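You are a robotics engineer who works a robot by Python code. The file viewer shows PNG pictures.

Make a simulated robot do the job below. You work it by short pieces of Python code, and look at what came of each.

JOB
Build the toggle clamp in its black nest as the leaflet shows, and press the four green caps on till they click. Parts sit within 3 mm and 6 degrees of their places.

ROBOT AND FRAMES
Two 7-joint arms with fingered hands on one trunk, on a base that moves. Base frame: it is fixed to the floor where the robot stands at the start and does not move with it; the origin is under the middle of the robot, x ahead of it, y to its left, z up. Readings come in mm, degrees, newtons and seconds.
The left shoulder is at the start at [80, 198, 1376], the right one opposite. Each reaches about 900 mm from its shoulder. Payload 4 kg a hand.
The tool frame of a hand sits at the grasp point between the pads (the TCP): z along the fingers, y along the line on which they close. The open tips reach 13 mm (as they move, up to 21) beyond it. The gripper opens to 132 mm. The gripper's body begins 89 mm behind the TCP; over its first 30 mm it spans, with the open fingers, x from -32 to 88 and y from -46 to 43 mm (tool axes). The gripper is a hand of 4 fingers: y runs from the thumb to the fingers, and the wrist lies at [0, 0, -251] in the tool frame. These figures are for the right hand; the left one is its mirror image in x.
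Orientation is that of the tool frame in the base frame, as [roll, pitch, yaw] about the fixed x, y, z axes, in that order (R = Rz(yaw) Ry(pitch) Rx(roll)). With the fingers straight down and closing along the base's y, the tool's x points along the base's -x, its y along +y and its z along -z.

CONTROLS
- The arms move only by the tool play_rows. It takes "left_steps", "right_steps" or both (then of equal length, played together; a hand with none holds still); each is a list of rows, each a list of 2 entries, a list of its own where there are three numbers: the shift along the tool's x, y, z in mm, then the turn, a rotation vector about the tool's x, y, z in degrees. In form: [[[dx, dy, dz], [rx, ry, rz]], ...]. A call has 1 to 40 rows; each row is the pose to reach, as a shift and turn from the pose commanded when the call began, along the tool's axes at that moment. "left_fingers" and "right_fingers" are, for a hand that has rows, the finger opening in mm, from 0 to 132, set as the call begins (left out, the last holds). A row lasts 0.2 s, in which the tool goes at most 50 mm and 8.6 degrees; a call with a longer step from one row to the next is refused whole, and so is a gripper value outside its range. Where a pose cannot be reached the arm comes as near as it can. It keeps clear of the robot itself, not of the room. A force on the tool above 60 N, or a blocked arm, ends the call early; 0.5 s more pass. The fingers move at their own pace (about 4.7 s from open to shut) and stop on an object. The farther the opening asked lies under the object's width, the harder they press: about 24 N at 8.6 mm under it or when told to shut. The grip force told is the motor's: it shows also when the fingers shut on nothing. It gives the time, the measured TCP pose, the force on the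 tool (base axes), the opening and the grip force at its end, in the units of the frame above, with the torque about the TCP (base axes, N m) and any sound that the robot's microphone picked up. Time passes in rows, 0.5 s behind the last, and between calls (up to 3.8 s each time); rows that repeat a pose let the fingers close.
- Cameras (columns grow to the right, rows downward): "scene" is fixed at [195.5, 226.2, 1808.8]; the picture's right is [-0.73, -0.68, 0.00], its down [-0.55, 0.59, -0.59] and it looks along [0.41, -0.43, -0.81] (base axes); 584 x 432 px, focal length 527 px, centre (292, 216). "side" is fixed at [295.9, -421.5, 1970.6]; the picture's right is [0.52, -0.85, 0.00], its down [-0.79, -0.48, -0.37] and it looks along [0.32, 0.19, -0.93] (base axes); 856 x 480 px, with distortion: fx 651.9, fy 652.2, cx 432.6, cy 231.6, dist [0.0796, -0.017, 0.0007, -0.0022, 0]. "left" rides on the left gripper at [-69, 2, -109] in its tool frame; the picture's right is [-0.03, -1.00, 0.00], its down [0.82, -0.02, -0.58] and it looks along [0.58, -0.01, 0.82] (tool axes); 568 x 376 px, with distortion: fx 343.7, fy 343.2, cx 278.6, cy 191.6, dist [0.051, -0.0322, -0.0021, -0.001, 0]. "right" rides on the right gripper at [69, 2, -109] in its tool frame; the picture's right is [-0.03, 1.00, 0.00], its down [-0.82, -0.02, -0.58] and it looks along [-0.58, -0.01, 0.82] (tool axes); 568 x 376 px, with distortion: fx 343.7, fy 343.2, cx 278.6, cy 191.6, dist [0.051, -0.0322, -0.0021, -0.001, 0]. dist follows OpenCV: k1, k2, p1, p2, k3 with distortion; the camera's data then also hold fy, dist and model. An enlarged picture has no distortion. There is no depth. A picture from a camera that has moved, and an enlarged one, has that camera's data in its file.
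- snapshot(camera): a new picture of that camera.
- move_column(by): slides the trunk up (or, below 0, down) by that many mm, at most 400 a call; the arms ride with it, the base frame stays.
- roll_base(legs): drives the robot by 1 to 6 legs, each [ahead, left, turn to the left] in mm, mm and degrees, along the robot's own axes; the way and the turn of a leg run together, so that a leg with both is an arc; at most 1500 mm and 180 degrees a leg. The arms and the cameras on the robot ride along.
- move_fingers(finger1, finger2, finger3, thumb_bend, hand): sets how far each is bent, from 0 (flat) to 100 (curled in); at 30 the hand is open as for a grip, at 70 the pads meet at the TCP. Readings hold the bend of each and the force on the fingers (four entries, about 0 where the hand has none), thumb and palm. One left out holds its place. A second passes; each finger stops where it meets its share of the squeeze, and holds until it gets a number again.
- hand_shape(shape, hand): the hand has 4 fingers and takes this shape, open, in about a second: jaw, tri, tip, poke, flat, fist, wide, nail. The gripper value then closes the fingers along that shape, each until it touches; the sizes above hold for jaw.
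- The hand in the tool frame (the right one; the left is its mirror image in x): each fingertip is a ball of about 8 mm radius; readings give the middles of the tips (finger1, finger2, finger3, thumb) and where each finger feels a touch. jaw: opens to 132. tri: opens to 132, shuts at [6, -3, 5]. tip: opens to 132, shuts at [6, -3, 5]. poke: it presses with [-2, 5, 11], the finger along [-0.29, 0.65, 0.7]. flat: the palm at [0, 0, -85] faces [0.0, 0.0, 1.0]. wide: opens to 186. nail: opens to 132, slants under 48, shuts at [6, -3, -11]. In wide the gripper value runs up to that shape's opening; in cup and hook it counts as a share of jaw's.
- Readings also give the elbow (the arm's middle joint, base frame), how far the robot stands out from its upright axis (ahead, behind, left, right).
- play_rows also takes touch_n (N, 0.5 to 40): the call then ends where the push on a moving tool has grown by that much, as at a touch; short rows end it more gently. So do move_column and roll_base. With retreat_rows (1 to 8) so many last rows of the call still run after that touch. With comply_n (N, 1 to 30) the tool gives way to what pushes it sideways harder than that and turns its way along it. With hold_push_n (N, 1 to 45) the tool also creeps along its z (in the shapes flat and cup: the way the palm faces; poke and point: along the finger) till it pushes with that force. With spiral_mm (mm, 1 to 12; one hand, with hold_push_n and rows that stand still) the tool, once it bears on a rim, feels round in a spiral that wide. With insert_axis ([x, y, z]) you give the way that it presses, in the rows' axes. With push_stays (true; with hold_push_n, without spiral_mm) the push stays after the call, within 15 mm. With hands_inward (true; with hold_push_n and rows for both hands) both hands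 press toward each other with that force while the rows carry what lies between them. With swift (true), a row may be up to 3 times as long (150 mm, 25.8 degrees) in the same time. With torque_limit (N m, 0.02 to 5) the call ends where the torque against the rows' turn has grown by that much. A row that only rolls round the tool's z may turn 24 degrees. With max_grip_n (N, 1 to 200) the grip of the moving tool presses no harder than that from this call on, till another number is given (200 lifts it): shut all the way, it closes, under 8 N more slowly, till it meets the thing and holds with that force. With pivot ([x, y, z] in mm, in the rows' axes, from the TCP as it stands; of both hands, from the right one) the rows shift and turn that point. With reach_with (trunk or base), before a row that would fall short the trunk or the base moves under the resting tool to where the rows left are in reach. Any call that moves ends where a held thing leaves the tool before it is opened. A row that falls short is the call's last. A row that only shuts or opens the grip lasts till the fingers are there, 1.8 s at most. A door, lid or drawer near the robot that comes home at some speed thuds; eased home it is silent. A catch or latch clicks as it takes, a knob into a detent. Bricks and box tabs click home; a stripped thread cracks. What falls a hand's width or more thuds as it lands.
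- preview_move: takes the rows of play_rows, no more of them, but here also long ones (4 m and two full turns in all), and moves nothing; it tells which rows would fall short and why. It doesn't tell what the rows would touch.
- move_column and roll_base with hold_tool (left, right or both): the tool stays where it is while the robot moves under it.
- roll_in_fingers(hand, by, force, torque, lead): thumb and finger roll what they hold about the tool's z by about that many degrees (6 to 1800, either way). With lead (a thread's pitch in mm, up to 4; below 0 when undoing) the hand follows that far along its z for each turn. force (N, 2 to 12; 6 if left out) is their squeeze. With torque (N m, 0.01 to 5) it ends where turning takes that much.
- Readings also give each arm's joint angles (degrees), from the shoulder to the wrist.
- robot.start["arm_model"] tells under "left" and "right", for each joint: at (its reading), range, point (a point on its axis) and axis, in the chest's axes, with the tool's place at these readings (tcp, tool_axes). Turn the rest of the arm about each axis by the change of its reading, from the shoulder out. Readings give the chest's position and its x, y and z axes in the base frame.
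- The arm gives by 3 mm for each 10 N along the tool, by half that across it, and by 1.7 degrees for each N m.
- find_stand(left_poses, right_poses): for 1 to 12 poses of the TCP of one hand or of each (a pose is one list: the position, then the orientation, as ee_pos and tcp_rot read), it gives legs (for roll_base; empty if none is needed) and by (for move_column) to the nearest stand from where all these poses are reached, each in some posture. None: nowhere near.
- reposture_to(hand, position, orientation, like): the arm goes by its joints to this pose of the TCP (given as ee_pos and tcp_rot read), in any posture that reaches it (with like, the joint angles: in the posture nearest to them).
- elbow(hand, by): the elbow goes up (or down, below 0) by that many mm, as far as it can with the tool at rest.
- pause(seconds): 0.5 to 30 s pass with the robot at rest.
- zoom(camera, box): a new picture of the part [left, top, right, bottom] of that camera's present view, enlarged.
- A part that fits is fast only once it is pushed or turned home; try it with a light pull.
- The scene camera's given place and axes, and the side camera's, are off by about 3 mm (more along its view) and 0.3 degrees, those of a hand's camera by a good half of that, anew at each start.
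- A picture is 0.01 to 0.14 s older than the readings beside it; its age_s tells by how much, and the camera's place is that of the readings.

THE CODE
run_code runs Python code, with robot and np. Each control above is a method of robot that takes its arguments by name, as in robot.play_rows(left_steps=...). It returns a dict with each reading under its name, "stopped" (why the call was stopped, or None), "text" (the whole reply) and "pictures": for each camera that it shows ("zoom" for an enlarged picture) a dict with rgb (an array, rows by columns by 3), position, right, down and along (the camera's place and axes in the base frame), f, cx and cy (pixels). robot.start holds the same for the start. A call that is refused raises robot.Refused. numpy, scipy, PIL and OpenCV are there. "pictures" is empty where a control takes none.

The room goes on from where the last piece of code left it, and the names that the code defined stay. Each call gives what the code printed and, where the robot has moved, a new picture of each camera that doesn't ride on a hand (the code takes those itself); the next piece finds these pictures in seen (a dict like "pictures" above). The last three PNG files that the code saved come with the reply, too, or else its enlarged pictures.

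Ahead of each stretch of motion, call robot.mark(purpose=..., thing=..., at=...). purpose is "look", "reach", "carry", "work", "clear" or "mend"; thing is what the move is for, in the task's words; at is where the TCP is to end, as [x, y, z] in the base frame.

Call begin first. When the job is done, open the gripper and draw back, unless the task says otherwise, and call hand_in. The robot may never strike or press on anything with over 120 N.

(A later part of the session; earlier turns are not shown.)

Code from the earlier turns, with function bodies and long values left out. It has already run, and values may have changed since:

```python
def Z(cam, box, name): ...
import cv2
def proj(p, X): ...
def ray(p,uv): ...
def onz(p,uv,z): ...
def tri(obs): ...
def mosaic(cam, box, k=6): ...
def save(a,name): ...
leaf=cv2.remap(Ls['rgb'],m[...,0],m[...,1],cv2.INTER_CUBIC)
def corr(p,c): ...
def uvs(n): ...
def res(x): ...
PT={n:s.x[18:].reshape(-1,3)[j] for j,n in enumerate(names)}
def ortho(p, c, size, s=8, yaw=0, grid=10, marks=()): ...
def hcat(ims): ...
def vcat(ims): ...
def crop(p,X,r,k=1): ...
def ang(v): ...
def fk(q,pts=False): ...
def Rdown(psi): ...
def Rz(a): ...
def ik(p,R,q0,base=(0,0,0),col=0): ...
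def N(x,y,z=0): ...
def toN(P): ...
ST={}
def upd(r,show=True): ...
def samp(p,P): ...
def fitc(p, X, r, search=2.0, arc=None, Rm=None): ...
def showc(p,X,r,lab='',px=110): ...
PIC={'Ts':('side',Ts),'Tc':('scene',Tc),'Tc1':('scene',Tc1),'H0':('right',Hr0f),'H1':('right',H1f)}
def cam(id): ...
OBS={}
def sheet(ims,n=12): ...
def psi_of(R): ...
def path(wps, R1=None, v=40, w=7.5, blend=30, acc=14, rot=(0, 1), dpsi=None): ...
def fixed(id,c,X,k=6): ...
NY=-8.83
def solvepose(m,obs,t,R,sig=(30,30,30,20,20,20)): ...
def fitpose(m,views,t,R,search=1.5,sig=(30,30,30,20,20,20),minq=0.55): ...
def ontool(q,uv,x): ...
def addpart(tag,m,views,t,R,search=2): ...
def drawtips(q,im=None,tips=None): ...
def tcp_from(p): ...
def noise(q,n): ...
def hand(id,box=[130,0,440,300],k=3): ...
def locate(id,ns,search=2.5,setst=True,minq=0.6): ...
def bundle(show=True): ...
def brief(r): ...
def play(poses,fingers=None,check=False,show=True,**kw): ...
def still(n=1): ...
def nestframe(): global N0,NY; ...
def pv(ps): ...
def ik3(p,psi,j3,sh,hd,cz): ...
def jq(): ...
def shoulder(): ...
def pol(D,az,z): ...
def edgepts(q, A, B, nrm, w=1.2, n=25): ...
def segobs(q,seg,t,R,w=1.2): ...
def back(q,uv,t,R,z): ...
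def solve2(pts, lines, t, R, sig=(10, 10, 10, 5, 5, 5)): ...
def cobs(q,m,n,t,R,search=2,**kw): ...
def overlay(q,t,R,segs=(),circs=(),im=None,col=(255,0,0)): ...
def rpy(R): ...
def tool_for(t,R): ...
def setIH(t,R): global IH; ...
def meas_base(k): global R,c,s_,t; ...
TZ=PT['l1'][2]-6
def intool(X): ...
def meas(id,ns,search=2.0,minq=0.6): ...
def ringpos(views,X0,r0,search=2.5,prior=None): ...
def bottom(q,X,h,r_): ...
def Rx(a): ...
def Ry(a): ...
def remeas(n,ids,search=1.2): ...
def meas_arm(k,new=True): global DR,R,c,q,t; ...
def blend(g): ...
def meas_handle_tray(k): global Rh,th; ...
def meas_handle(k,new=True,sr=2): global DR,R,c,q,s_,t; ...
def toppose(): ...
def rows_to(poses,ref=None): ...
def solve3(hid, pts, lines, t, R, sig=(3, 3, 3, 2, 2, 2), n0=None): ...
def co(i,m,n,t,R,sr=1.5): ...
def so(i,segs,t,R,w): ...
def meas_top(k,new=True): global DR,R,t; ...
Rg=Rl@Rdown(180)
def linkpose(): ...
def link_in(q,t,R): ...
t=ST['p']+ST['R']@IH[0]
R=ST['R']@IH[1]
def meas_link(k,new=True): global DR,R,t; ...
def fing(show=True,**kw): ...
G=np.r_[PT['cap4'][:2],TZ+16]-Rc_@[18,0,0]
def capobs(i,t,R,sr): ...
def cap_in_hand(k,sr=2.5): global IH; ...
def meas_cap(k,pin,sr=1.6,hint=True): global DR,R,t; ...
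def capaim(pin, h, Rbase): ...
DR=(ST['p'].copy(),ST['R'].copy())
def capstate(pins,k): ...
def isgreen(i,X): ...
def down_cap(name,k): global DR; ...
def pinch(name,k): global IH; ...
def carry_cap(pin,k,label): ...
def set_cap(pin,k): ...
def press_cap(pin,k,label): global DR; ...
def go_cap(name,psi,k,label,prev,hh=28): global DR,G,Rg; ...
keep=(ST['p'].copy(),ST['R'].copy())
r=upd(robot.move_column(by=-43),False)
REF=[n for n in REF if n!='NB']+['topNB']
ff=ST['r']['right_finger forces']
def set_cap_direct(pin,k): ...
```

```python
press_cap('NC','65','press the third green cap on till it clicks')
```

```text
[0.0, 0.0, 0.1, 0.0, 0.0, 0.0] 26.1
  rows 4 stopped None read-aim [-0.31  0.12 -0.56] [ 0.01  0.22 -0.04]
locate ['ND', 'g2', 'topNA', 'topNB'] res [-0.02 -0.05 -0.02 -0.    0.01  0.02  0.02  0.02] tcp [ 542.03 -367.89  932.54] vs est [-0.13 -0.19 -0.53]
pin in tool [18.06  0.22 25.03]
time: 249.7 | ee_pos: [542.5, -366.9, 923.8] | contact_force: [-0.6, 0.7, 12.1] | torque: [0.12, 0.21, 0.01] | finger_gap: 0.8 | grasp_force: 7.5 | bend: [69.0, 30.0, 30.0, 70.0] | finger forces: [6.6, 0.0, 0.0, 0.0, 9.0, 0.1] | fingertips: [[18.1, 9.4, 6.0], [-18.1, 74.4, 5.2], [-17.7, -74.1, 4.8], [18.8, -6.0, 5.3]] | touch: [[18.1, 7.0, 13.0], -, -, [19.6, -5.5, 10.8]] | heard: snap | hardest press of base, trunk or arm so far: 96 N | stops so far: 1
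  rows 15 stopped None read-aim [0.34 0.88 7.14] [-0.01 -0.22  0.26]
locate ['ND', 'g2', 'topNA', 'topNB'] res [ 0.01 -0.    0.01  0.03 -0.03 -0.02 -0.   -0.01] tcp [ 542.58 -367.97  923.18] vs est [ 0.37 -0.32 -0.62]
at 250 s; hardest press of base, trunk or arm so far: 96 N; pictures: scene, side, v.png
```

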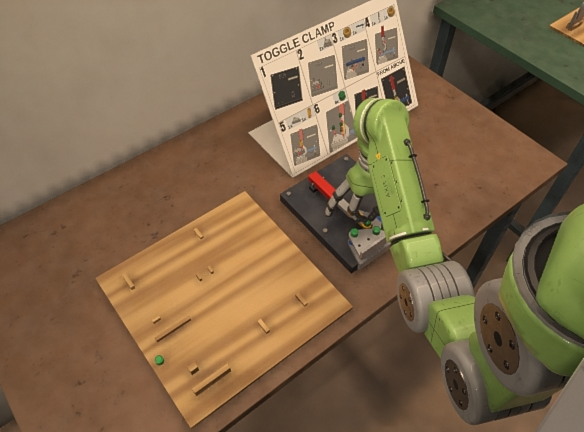

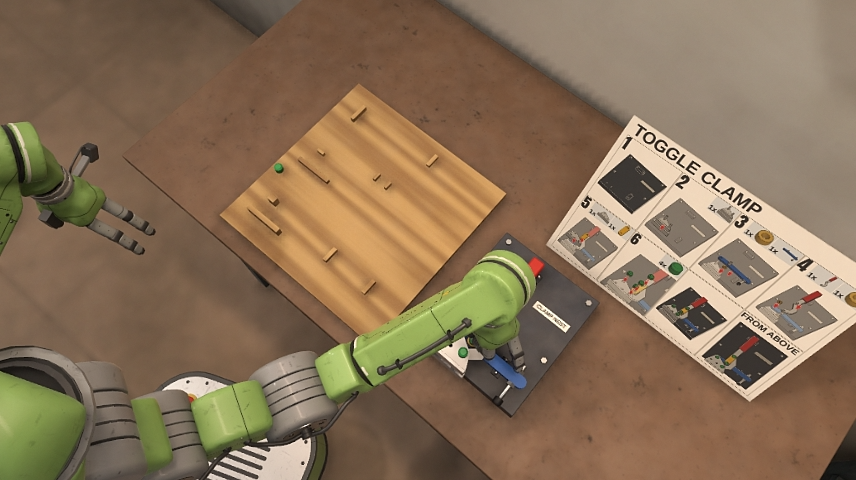

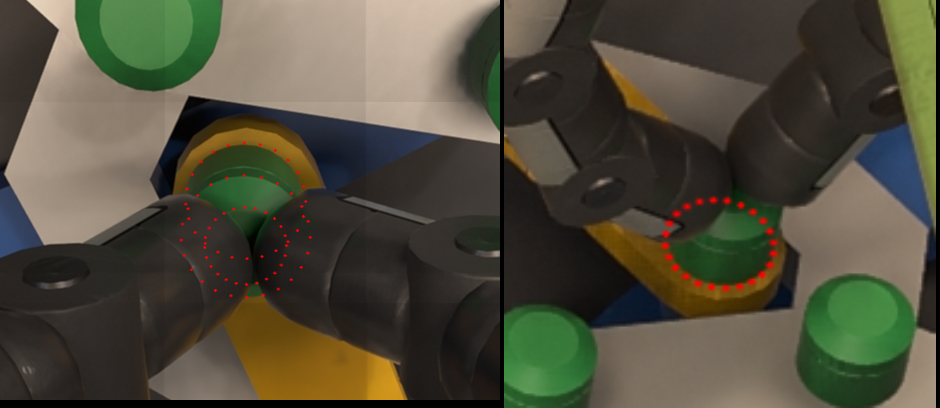

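```python
ims=go_cap('cap3',150,'66','fourth green cap','third green cap')
capstate(['NA','NB','NC'],'66');remeas('ND',['S66','C66'])
assert ('H66','cap3') in OBS
blend(0.75);down_cap('cap3','67')
```

```text
rows 3 stopped stopped in row 3 (right hand): the held thing left the tool; the commanded pose is now the measured one read-aim [-0.28  1.07 -0.68] [0.07 0.02 0.02]
[-0.8, 1.3, 1.2]
  rows 22 stopped None read-aim [-1.53 -0.5   0.8 ] [-0.05 -0.09  0.3 ]
   q [-13.4, 32.1, 11.3, 63.8, 128.5, 136.4, 93.7] chest z 1330.4
locate ['cap3'] res [ 0.01 -0.  ] tcp [645.45 118.28 893.89] vs est [0.29 0.93 0.09]
topNA nest [26.9  -9.92 47.78] moved [-0.03  0.03 -0.02] [0.01 0.01]
topNB nest [  2.71 -49.87  47.78] moved [ 0.05 -0.   -0.02] [0.01 0.01]
topNC nest [ 30.86 -49.86  47.7 ] moved [ 0.18 -0.06 -0.1 ] [0.01 0.01]
ND nest [ 78.7  -49.63  42.1 ] moved [ 0.01 -0.03 -0.02] [0.03 0.03]
  rows 8 stopped None read-aim [ 0.07 -0.2   0.7 ] [-0.14 -0.04 -0.2 ]
locate ['cap3'] res [0.01 0.  ] tcp [647.02 117.97 865.96] vs est [1.08 0.4  0.46]
cap in tool [18.96 -0.9   1.55] [[18.5, 20.2, 4.6], [-18.1, 74.4, 5.2], [-17.7, -74.1, 4.8], [18.9, -19.1, 6.4]]
at 260 s; hardest press of base, trunk or arm so far: 96 N; pictures: scene, side, v.png
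```

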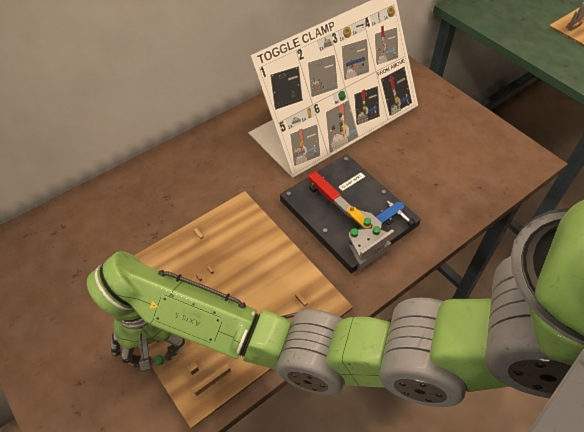

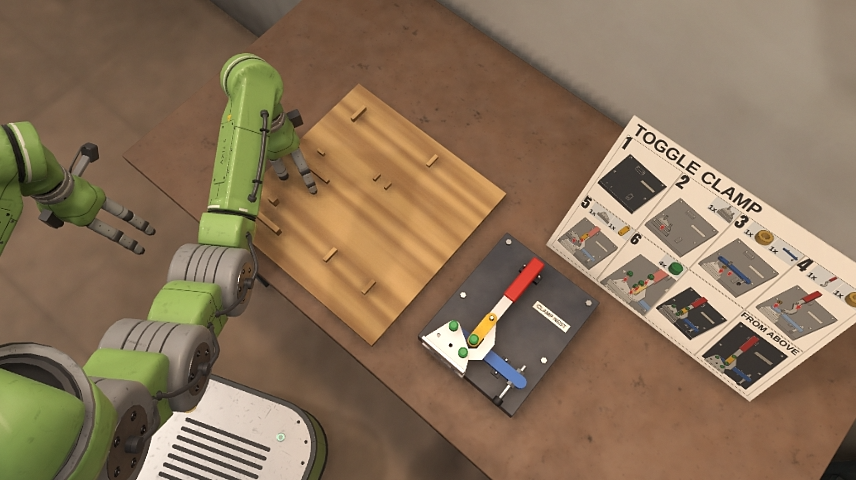

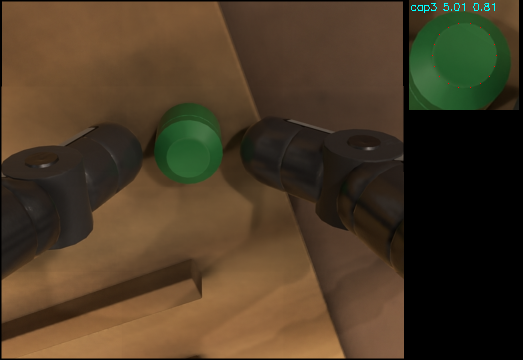

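```python
REF=[n for n in REF if n!='NC']+['topNC']
blend(0.85);r=play([(G-[0,0,0.2],Rg)],show=False)
pinch('cap3','68')
ff=ST['r']['right_finger forces'];assert min(ff[0],ff[4])>2
carry_cap('ND','69',"fourth green cap onto the handle's pin")
```

```text
rows 1 stopped None read-aim [ 0.77 -0.5   1.6 ] [-0.05 -0.09 -0.2 ]
time: 262.0 | ee_pos: [646.6, 117.1, 866.8] | contact_force: [0.5, -0.3, 0.2] | mean force: [0.07, 0.09, 0.18] | torque: [0.0, 0.0, 0.01] | finger_gap: 12.9 | grasp_force: 4.0 | bend: [66.0, 30.0, 30.0, 66.0] | finger forces: [3.5, 0.1, 0.0, 0.1, 3.6, 0.1] | fingertips: [[18.1, 14.0, 6.2], [-18.1, 74.4, 5.2], [-17.7, -74.1, 4.8], [19.4, -14.0, 4.8]] | touch: [[18.7, 8.3, 5.4], -, -, [19.4, -7.0, 5.3]] | hardest press of base, trunk or arm so far: 96 N | stops so far: 1
   H68  0.81 1.00 0.74x  res [-0.01 -0.    0.01  0.01] sd [0.16 0.11 0.4  1.89 2.03 1.  ]
   H68  0.83 1.00 1.00  res [ 0.07  0.05 -0.1  -0.05  0.01  0.01] sd [0.16 0.11 0.4  0.34 0.35 1.  ]
cap in tool [19.66  0.1   1.07] axis tilt [2.43 1.52]
  rows 24 stopped None read-aim [-0.94 -1.94  0.35] [ 0.08  0.14 -0.01]
   q [45.1, 17.6, 33.4, 62.2, 123.6, 146.8, 28.7] chest z 1331.3
[4.3, 0.0, 0.0, 0.0, 4.4, 0.1]
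locate ['g1'] res [-0.01 -0.  ] tcp [ 589.82 -377.2   928.42] vs est [-0.55 -0.36 -0.21]
   H69  0.88 0.97 0.97   C69  0.78 0.76 0.76
  res [-0.03 -0.03  0.12  0.   -0.06  0.02  0.1  -0.09 -0.05  0.03 -0.03  0.04 -0.    0.  ] sd [0.17 0.26 0.38 0.28 0.27 1.  ]
   H69  0.88 0.97 0.94   C69  0.74 0.65x 0.76
  res [ 0.01 -0.1   0.06  0.07 -0.08  0.02  0.06 -0.06 -0.05  0.06 -0.   -0.  ] sd [0.18 0.26 0.39 0.31 0.3  1.  ]
top [ 78.43 -49.99  61.62] mouth-pin [ 0.11 -0.86  5.03] tilt [-1.53  2.02] hand vs est [-0.53 -0.31 -0.22]
in tool [19.56  1.29  1.11]
at 267 s; hardest press of base, trunk or arm so far: 96 N; pictures: scene, side, v.png
```

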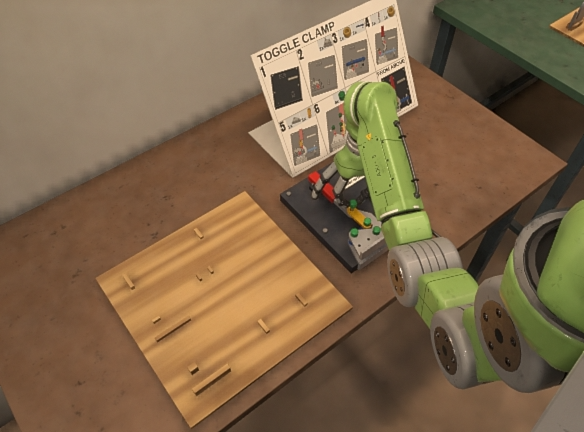

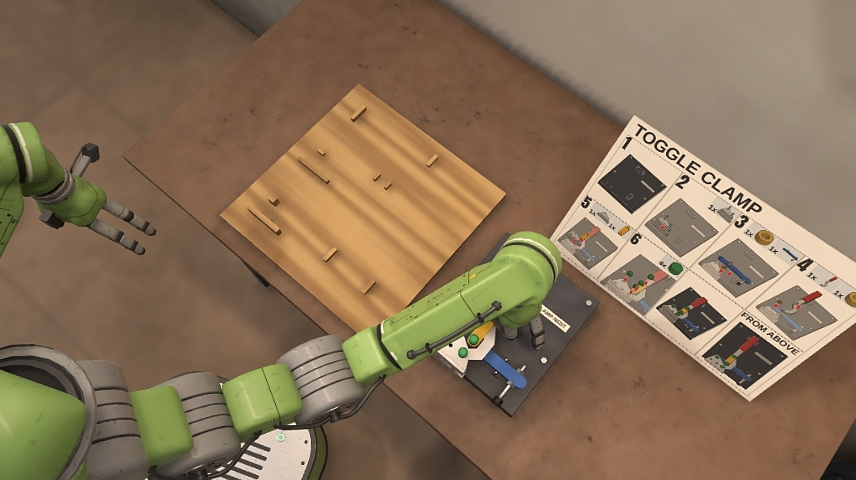

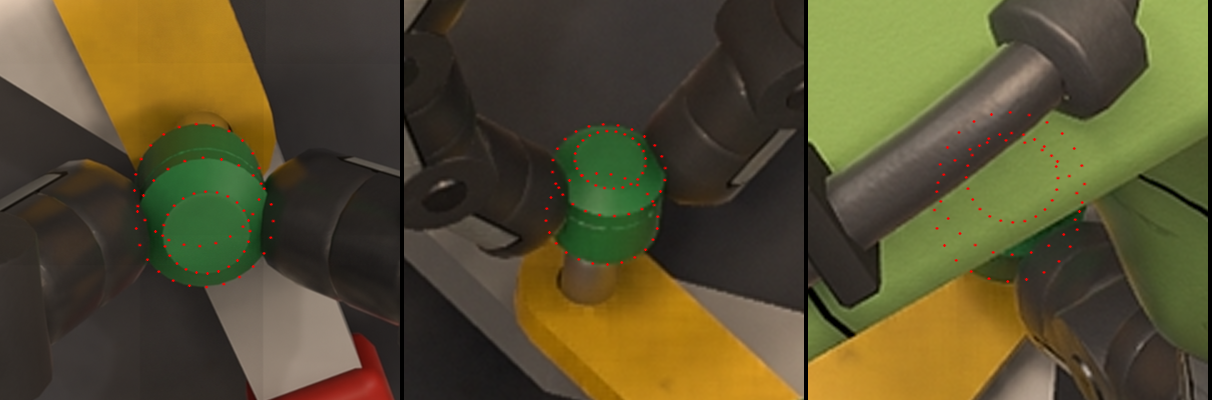

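```python
set_cap('ND','70')
```

```text
rows 3 stopped None read-aim [-0.49  0.89 -1.32] [-0.04 -0.36  0.07]
locate ['g1'] res [ 0.01 -0.  ] tcp [ 591.03 -376.    924.34] vs est [ 0.91  0.76 -0.09]
   H70a  0.88 0.94 1.00   C70a  0.76 0.82 0.71x
  res [-0.02 -0.07  0.02  0.14 -0.01 -0.03  0.02  0.09 -0.03 -0.1   0.01  0.  ] sd [0.17 0.25 0.39 0.35 0.37 1.  ]
   H70a  0.88 0.97 1.00   C70a  0.74 0.82 0.82
  res [ 0.01 -0.14  0.06  0.09 -0.08  0.03  0.05  0.02  0.   -0.19 -0.05  0.13  0.01 -0.01] sd [0.17 0.25 0.39 0.33 0.32 1.  ]
top [ 79.24 -48.55  58.61] mouth-pin [0.68 1.02 2.01] tilt [-0.56  0.23] hand vs est [ 0.95  0.76 -0.09]
in tool [19.77  1.29  0.74]
miss [-0.75 -0.97  0.  ]
time: 271.3 | ee_pos: [587.9, -376.7, 914.9] | contact_force: [0.2, 0.3, 1.6] | torque: [0.04, 0.05, 0.0] | finger_gap: 12.7 | grasp_force: 4.1 | bend: [65.0, 30.0, 30.0, 67.0] | finger forces: [4.7, 0.0, 0.0, 0.1, 4.4, 0.0] | fingertips: [[18.3, 15.5, 7.0], [-18.1, 74.4, 5.2], [-17.7, -74.1, 4.8], [18.2, -11.3, 5.0]] | touch: [[18.5, 10.0, 6.1], -, -, [17.6, -6.1, 4.8]] | hardest press of base, trunk or arm so far: 96 N | stops so far: 1
  rows 10 stopped None read-aim [-2.64 -0.03  0.88] [ 0.02 -0.16  0.1 ]
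locate ['g1'] res [-0.01  0.  ] tcp [ 589.74 -376.88  914.34] vs est [-0.4  -0.2   0.19]
   H70b  0.89 0.94 0.97   C70b  0.82 0.82 0.91
  res [ 0.04 -0.12  0.04  0.07 -0.11  0.03  0.03 -0.    0.04 -0.11 -0.08  0.16 -0.   -0.01] sd [0.17 0.25 0.39 0.36 0.33 1.  ]
   H70b  0.89 0.97 0.94   C70b  0.77 0.85 0.82
  res [ 0.04 -0.13  0.04  0.09 -0.1   0.03  0.02  0.01  0.06 -0.17 -0.08  0.15 -0.   -0.01] sd [0.17 0.25 0.39 0.36 0.34 1.  ]
top [ 78.38 -49.31  48.89] mouth-pin [-0.09  0.14 -7.71] tilt [-0.91  0.74] hand vs est [-0.36 -0.12  0.3 ]
in tool [19.6   1.62  0.58]
at 271 s; hardest press of base, trunk or arm so far: 96 N; pictures: scene, side, v.png
```

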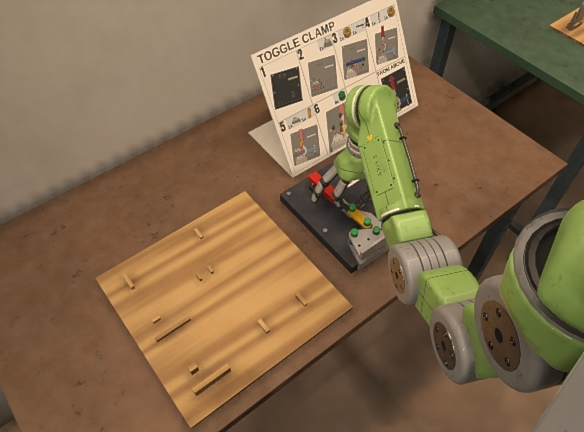

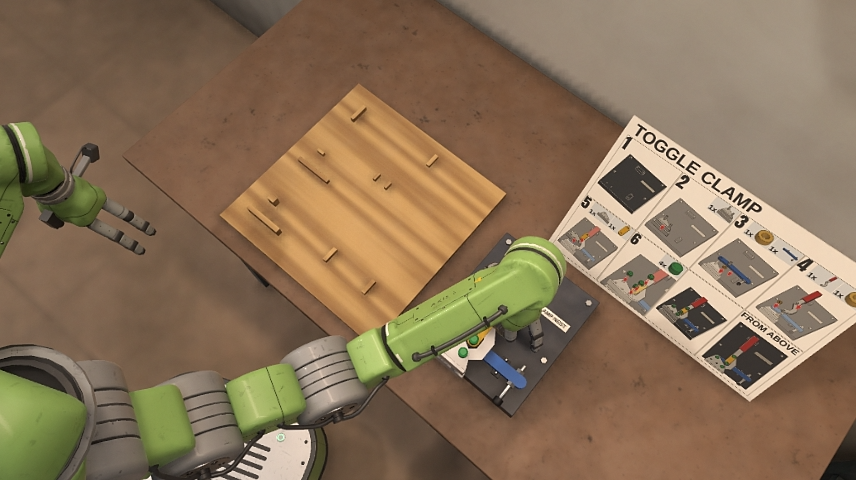

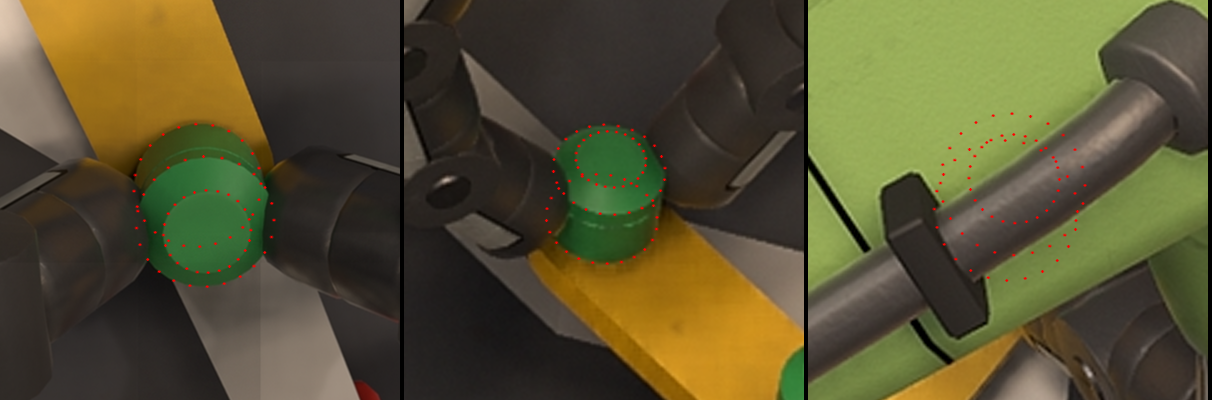

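```python
press_cap('ND','71','press the fourth green cap on till it clicks')
```

```text
[0.0, 0.1, 0.1, 0.0, 0.0, 0.1] 24.0
  rows 4 stopped None read-aim [-1.18 -0.18 -0.42] [ 0.37  0.25 -0.14]
locate ['g1'] res [ 0. -0.] tcp [ 589.39 -374.41  931.9 ] vs est [-0.12  0.63 -1.06]
pin in tool [17.53 -0.45 24.55]
time: 277.8 | ee_pos: [590.7, -373.8, 924.5] | contact_force: [0.8, 3.5, 12.8] | torque: [0.17, 0.21, -0.06] | finger_gap: 0.8 | grasp_force: 6.3 | bend: [70.0, 30.0, 30.0, 70.0] | finger forces: [8.8, 0.0, 0.0, 0.0, 4.0, 0.0] | fingertips: [[18.0, 7.8, 4.7], [-18.1, 74.4, 5.2], [-17.7, -74.1, 4.8], [19.0, -7.7, 5.0]] | touch: [[19.5, 7.1, 13.7], -, -, [18.7, -5.1, 10.3]] | hardest press of base, trunk or arm so far: 96 N | stops so far: 1
  rows 15 stopped None read-aim [1.1  1.04 8.01] [ 0.22 -0.01 -0.14]
locate [] res [] tcp [ 590.59 -374.24  924.22] vs est [ 0.83  0.44 -0.28]
at 278 s; hardest press of base, trunk or arm so far: 96 N; pictures: scene, side, v.png
```

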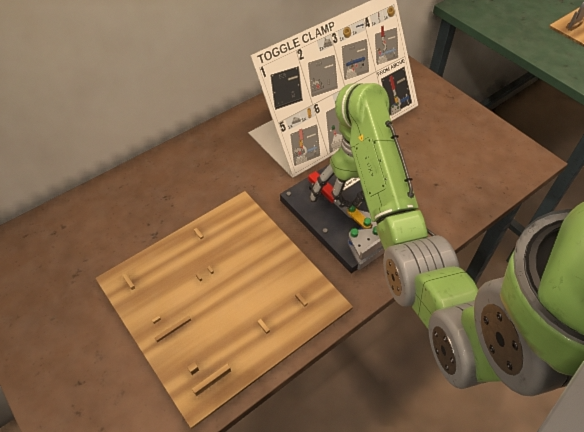

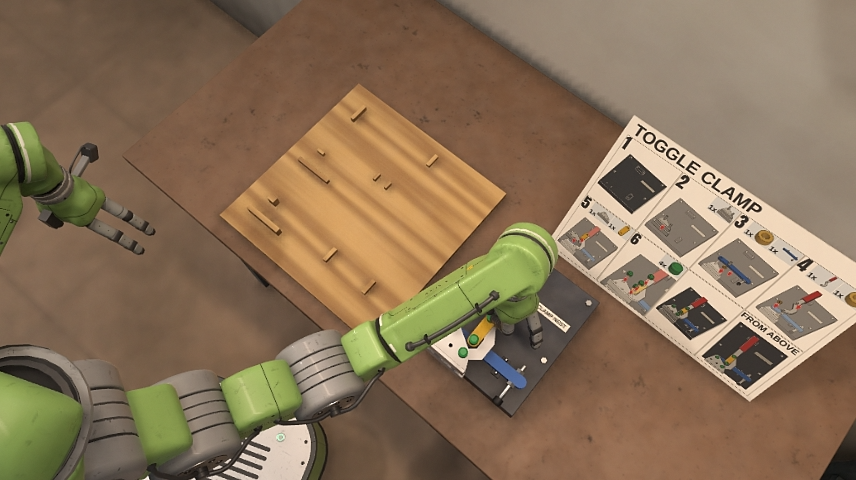

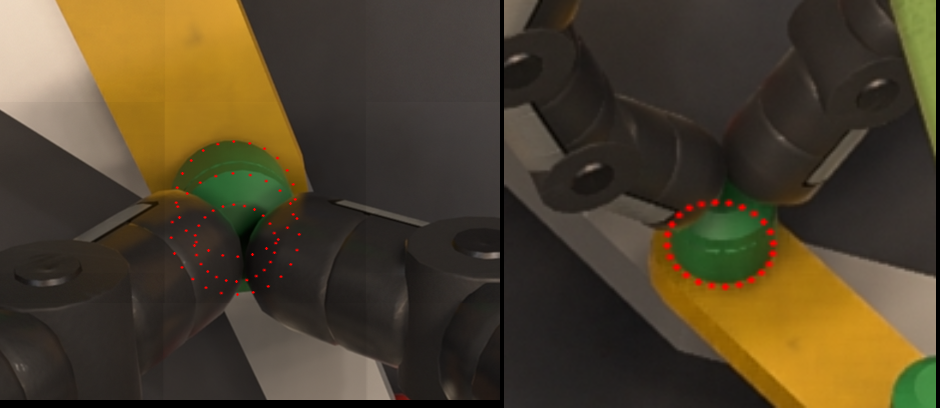

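```python
p=ST['p'].copy()
r=play([(p-[0,0,z],ST['R']) for z in (0.8,1.7,2.6,3.4,4.0)],touch_n=14)
if not r['stopped']:ST['p'][2]=p[2]-4
ST['contact_z']=r['right_ee_pos'][2]
```

```text
time: 279.0 | ee_pos: [589.5, -375.0, 922.0] | contact_force: [-1.6, 1.3, 17.2] | torque: [0.11, 0.3, -0.01] | finger_gap: 2.2 | grasp_force: 9.1 | bend: [69.0, 30.0, 30.0, 70.0] | finger forces: [7.0, 0.0, 0.0, 0.1, 12.1, 0.1] | fingertips: [[18.3, 8.8, 6.3], [-18.1, 74.4, 5.2], [-17.7, -74.1, 4.8], [17.1, -8.0, 5.1]] | touch: [[18.7, 6.2, 10.9], -, -, [18.4, -5.4, 9.7]] | heard: snap | hardest press of base, trunk or arm so far: 96 N | stops so far: 1
  rows 5 stopped None read-aim [-1.09 -0.76  9.51] [-0.1   0.01 -0.13]
at 279 s; hardest press of base, trunk or arm so far: 96 N; pictures: scene, side
```

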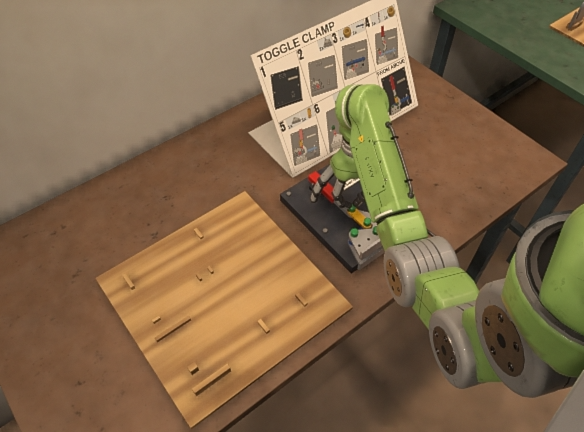

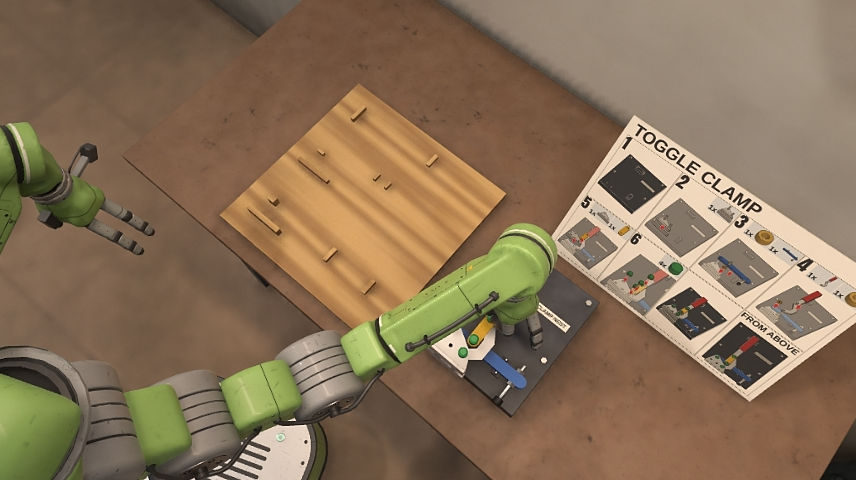

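```python
robot.mark(purpose='clear',thing='finished toggle clamp',at=[590,10,980])
r=play(path([np.r_[ST['p'][:2],ST['contact_z']+6]],v=6,acc=6),show=False);print(r['right_contact_force'],r['right_finger forces'])
p=ST['p'].copy()
r=play(path([np.r_[p[:2],965],[615,-180,978],[590,10,980]],Rdown(165),v=26,acc=7,blend=45,rot=(0.25,0.9)),check=True,fingers=132);jq()
capstate(['NA','NB','NC','ND'],'72')
for n in ('T1','T2','g1','g2'):remeas(n,['C72','S72'])
PIC['Sf']=('side',mosaic('side',[410,225,605,420]))
a=ortho(cam('Sf'),N(105,-70,30),(230,280),2.8,yaw=NY,grid=0)
b=cv2.resize(leaf[1060:1730,1870:2440],None,fx=784/670,fy=784/670)
save(hcat([a,b,cam('C72')['rgb']]),'v.png')
```

```text
rows 4 stopped stopped in row 4 (right hand): the held thing left the tool; the commanded pose is now the measured one read-aim [-1.13 -1.75  0.2 ] [-0.08  0.01 -0.01]
[-0.2, 0.2, -0.3] [0.0, 0.0, 0.0, 0.1, 0.1, 0.1]
time: 285.5 | ee_pos: [588.9, 8.2, 978.9] | contact_force: [0.3, 0.2, -0.4] | torque: [-0.02, 0.04, 0.01] | finger_gap: 131.3 | grasp_force: 0.1 | bend: [30.0, 30.0, 30.0, 30.0] | finger forces: [0.0, 0.1, 0.0, 0.0, 0.0, 0.0] | fingertips: [[17.6, 74.2, 5.1], [-18.1, 74.4, 5.2], [-17.7, -74.1, 4.8], [18.5, -73.6, 5.4]] | hardest press of base, trunk or arm so far: 96 N | stops so far: 1
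  rows 20 stopped None read-aim [-1.1 -1.8 -1.1] [ 0.07 -0.12 -0.4 ]
   q [-3.6, -3.0, 65.5, 56.0, 104.9, 164.9, 45.6] chest z 1330.6
topNA nest [26.91 -9.92 47.77] moved [-0.02  0.03 -0.03] [0.01 0.01]
topNB nest [  2.72 -49.87  47.78] moved [ 0.05 -0.   -0.02] [0.02 0.02]
topNC nest [ 30.87 -49.87  47.68] moved [ 0.19 -0.08 -0.12] [0.01 0.01]
topND nest [ 78.65 -49.83  47.64] moved [-0.09 -0.18 -0.16] [0.01 0.01]
T1 nest [ 0.16  0.14 32.92] moved [-0.07  0.07  0.03] [0. 0.]
T2 nest [  0.09 -25.9   32.92] moved [-0.07  0.05  0.06] [0.01 0.01]
g1 nest [  44.79 -110.11   15.74] moved [-0.01 -0.   -0.05] [0.02 0.02]
g2 nest [  17.43 -110.13   15.81] moved [ 0.04 -0.03  0.  ] one view
at 286 s; hardest press of base, trunk or arm so far: 96 N; pictures: scene, side, v.png
```

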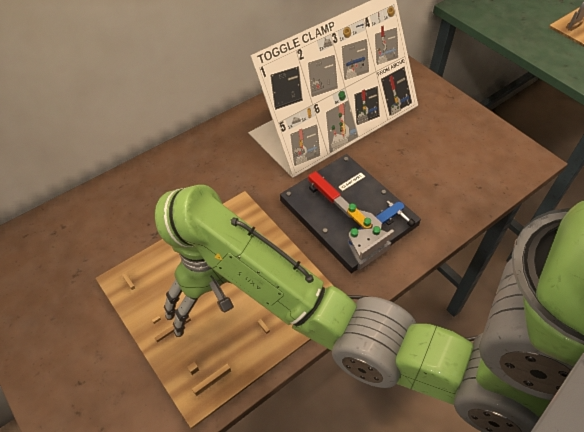

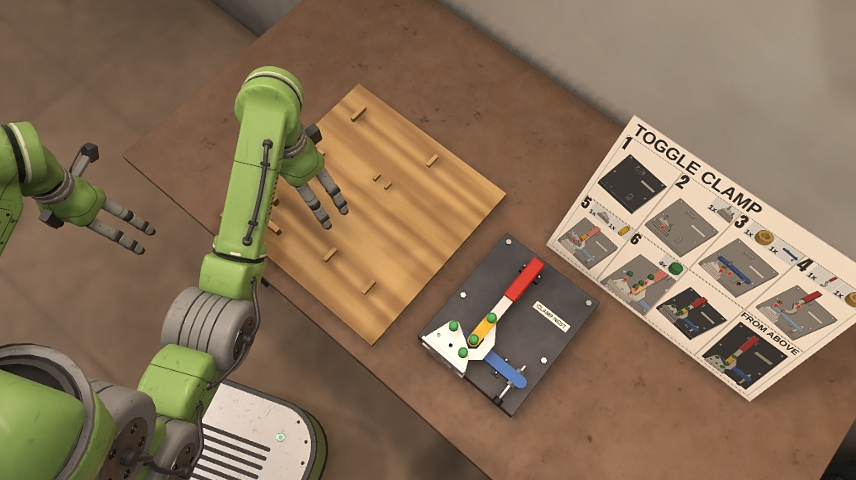

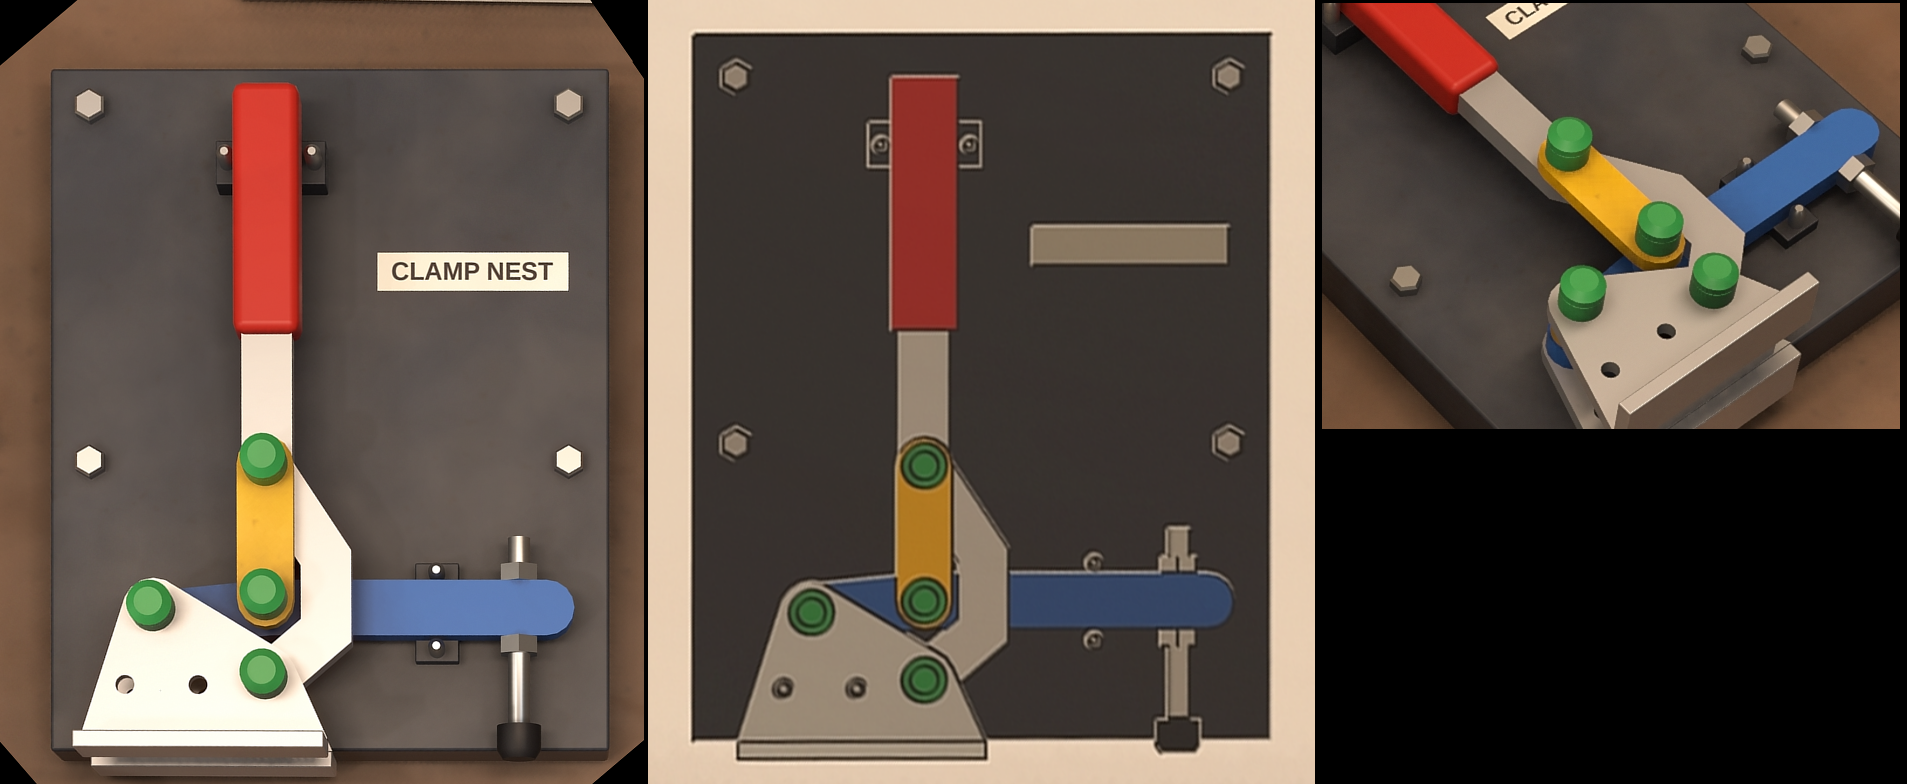

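Request:
hand_in()

```text
Handed in.
```

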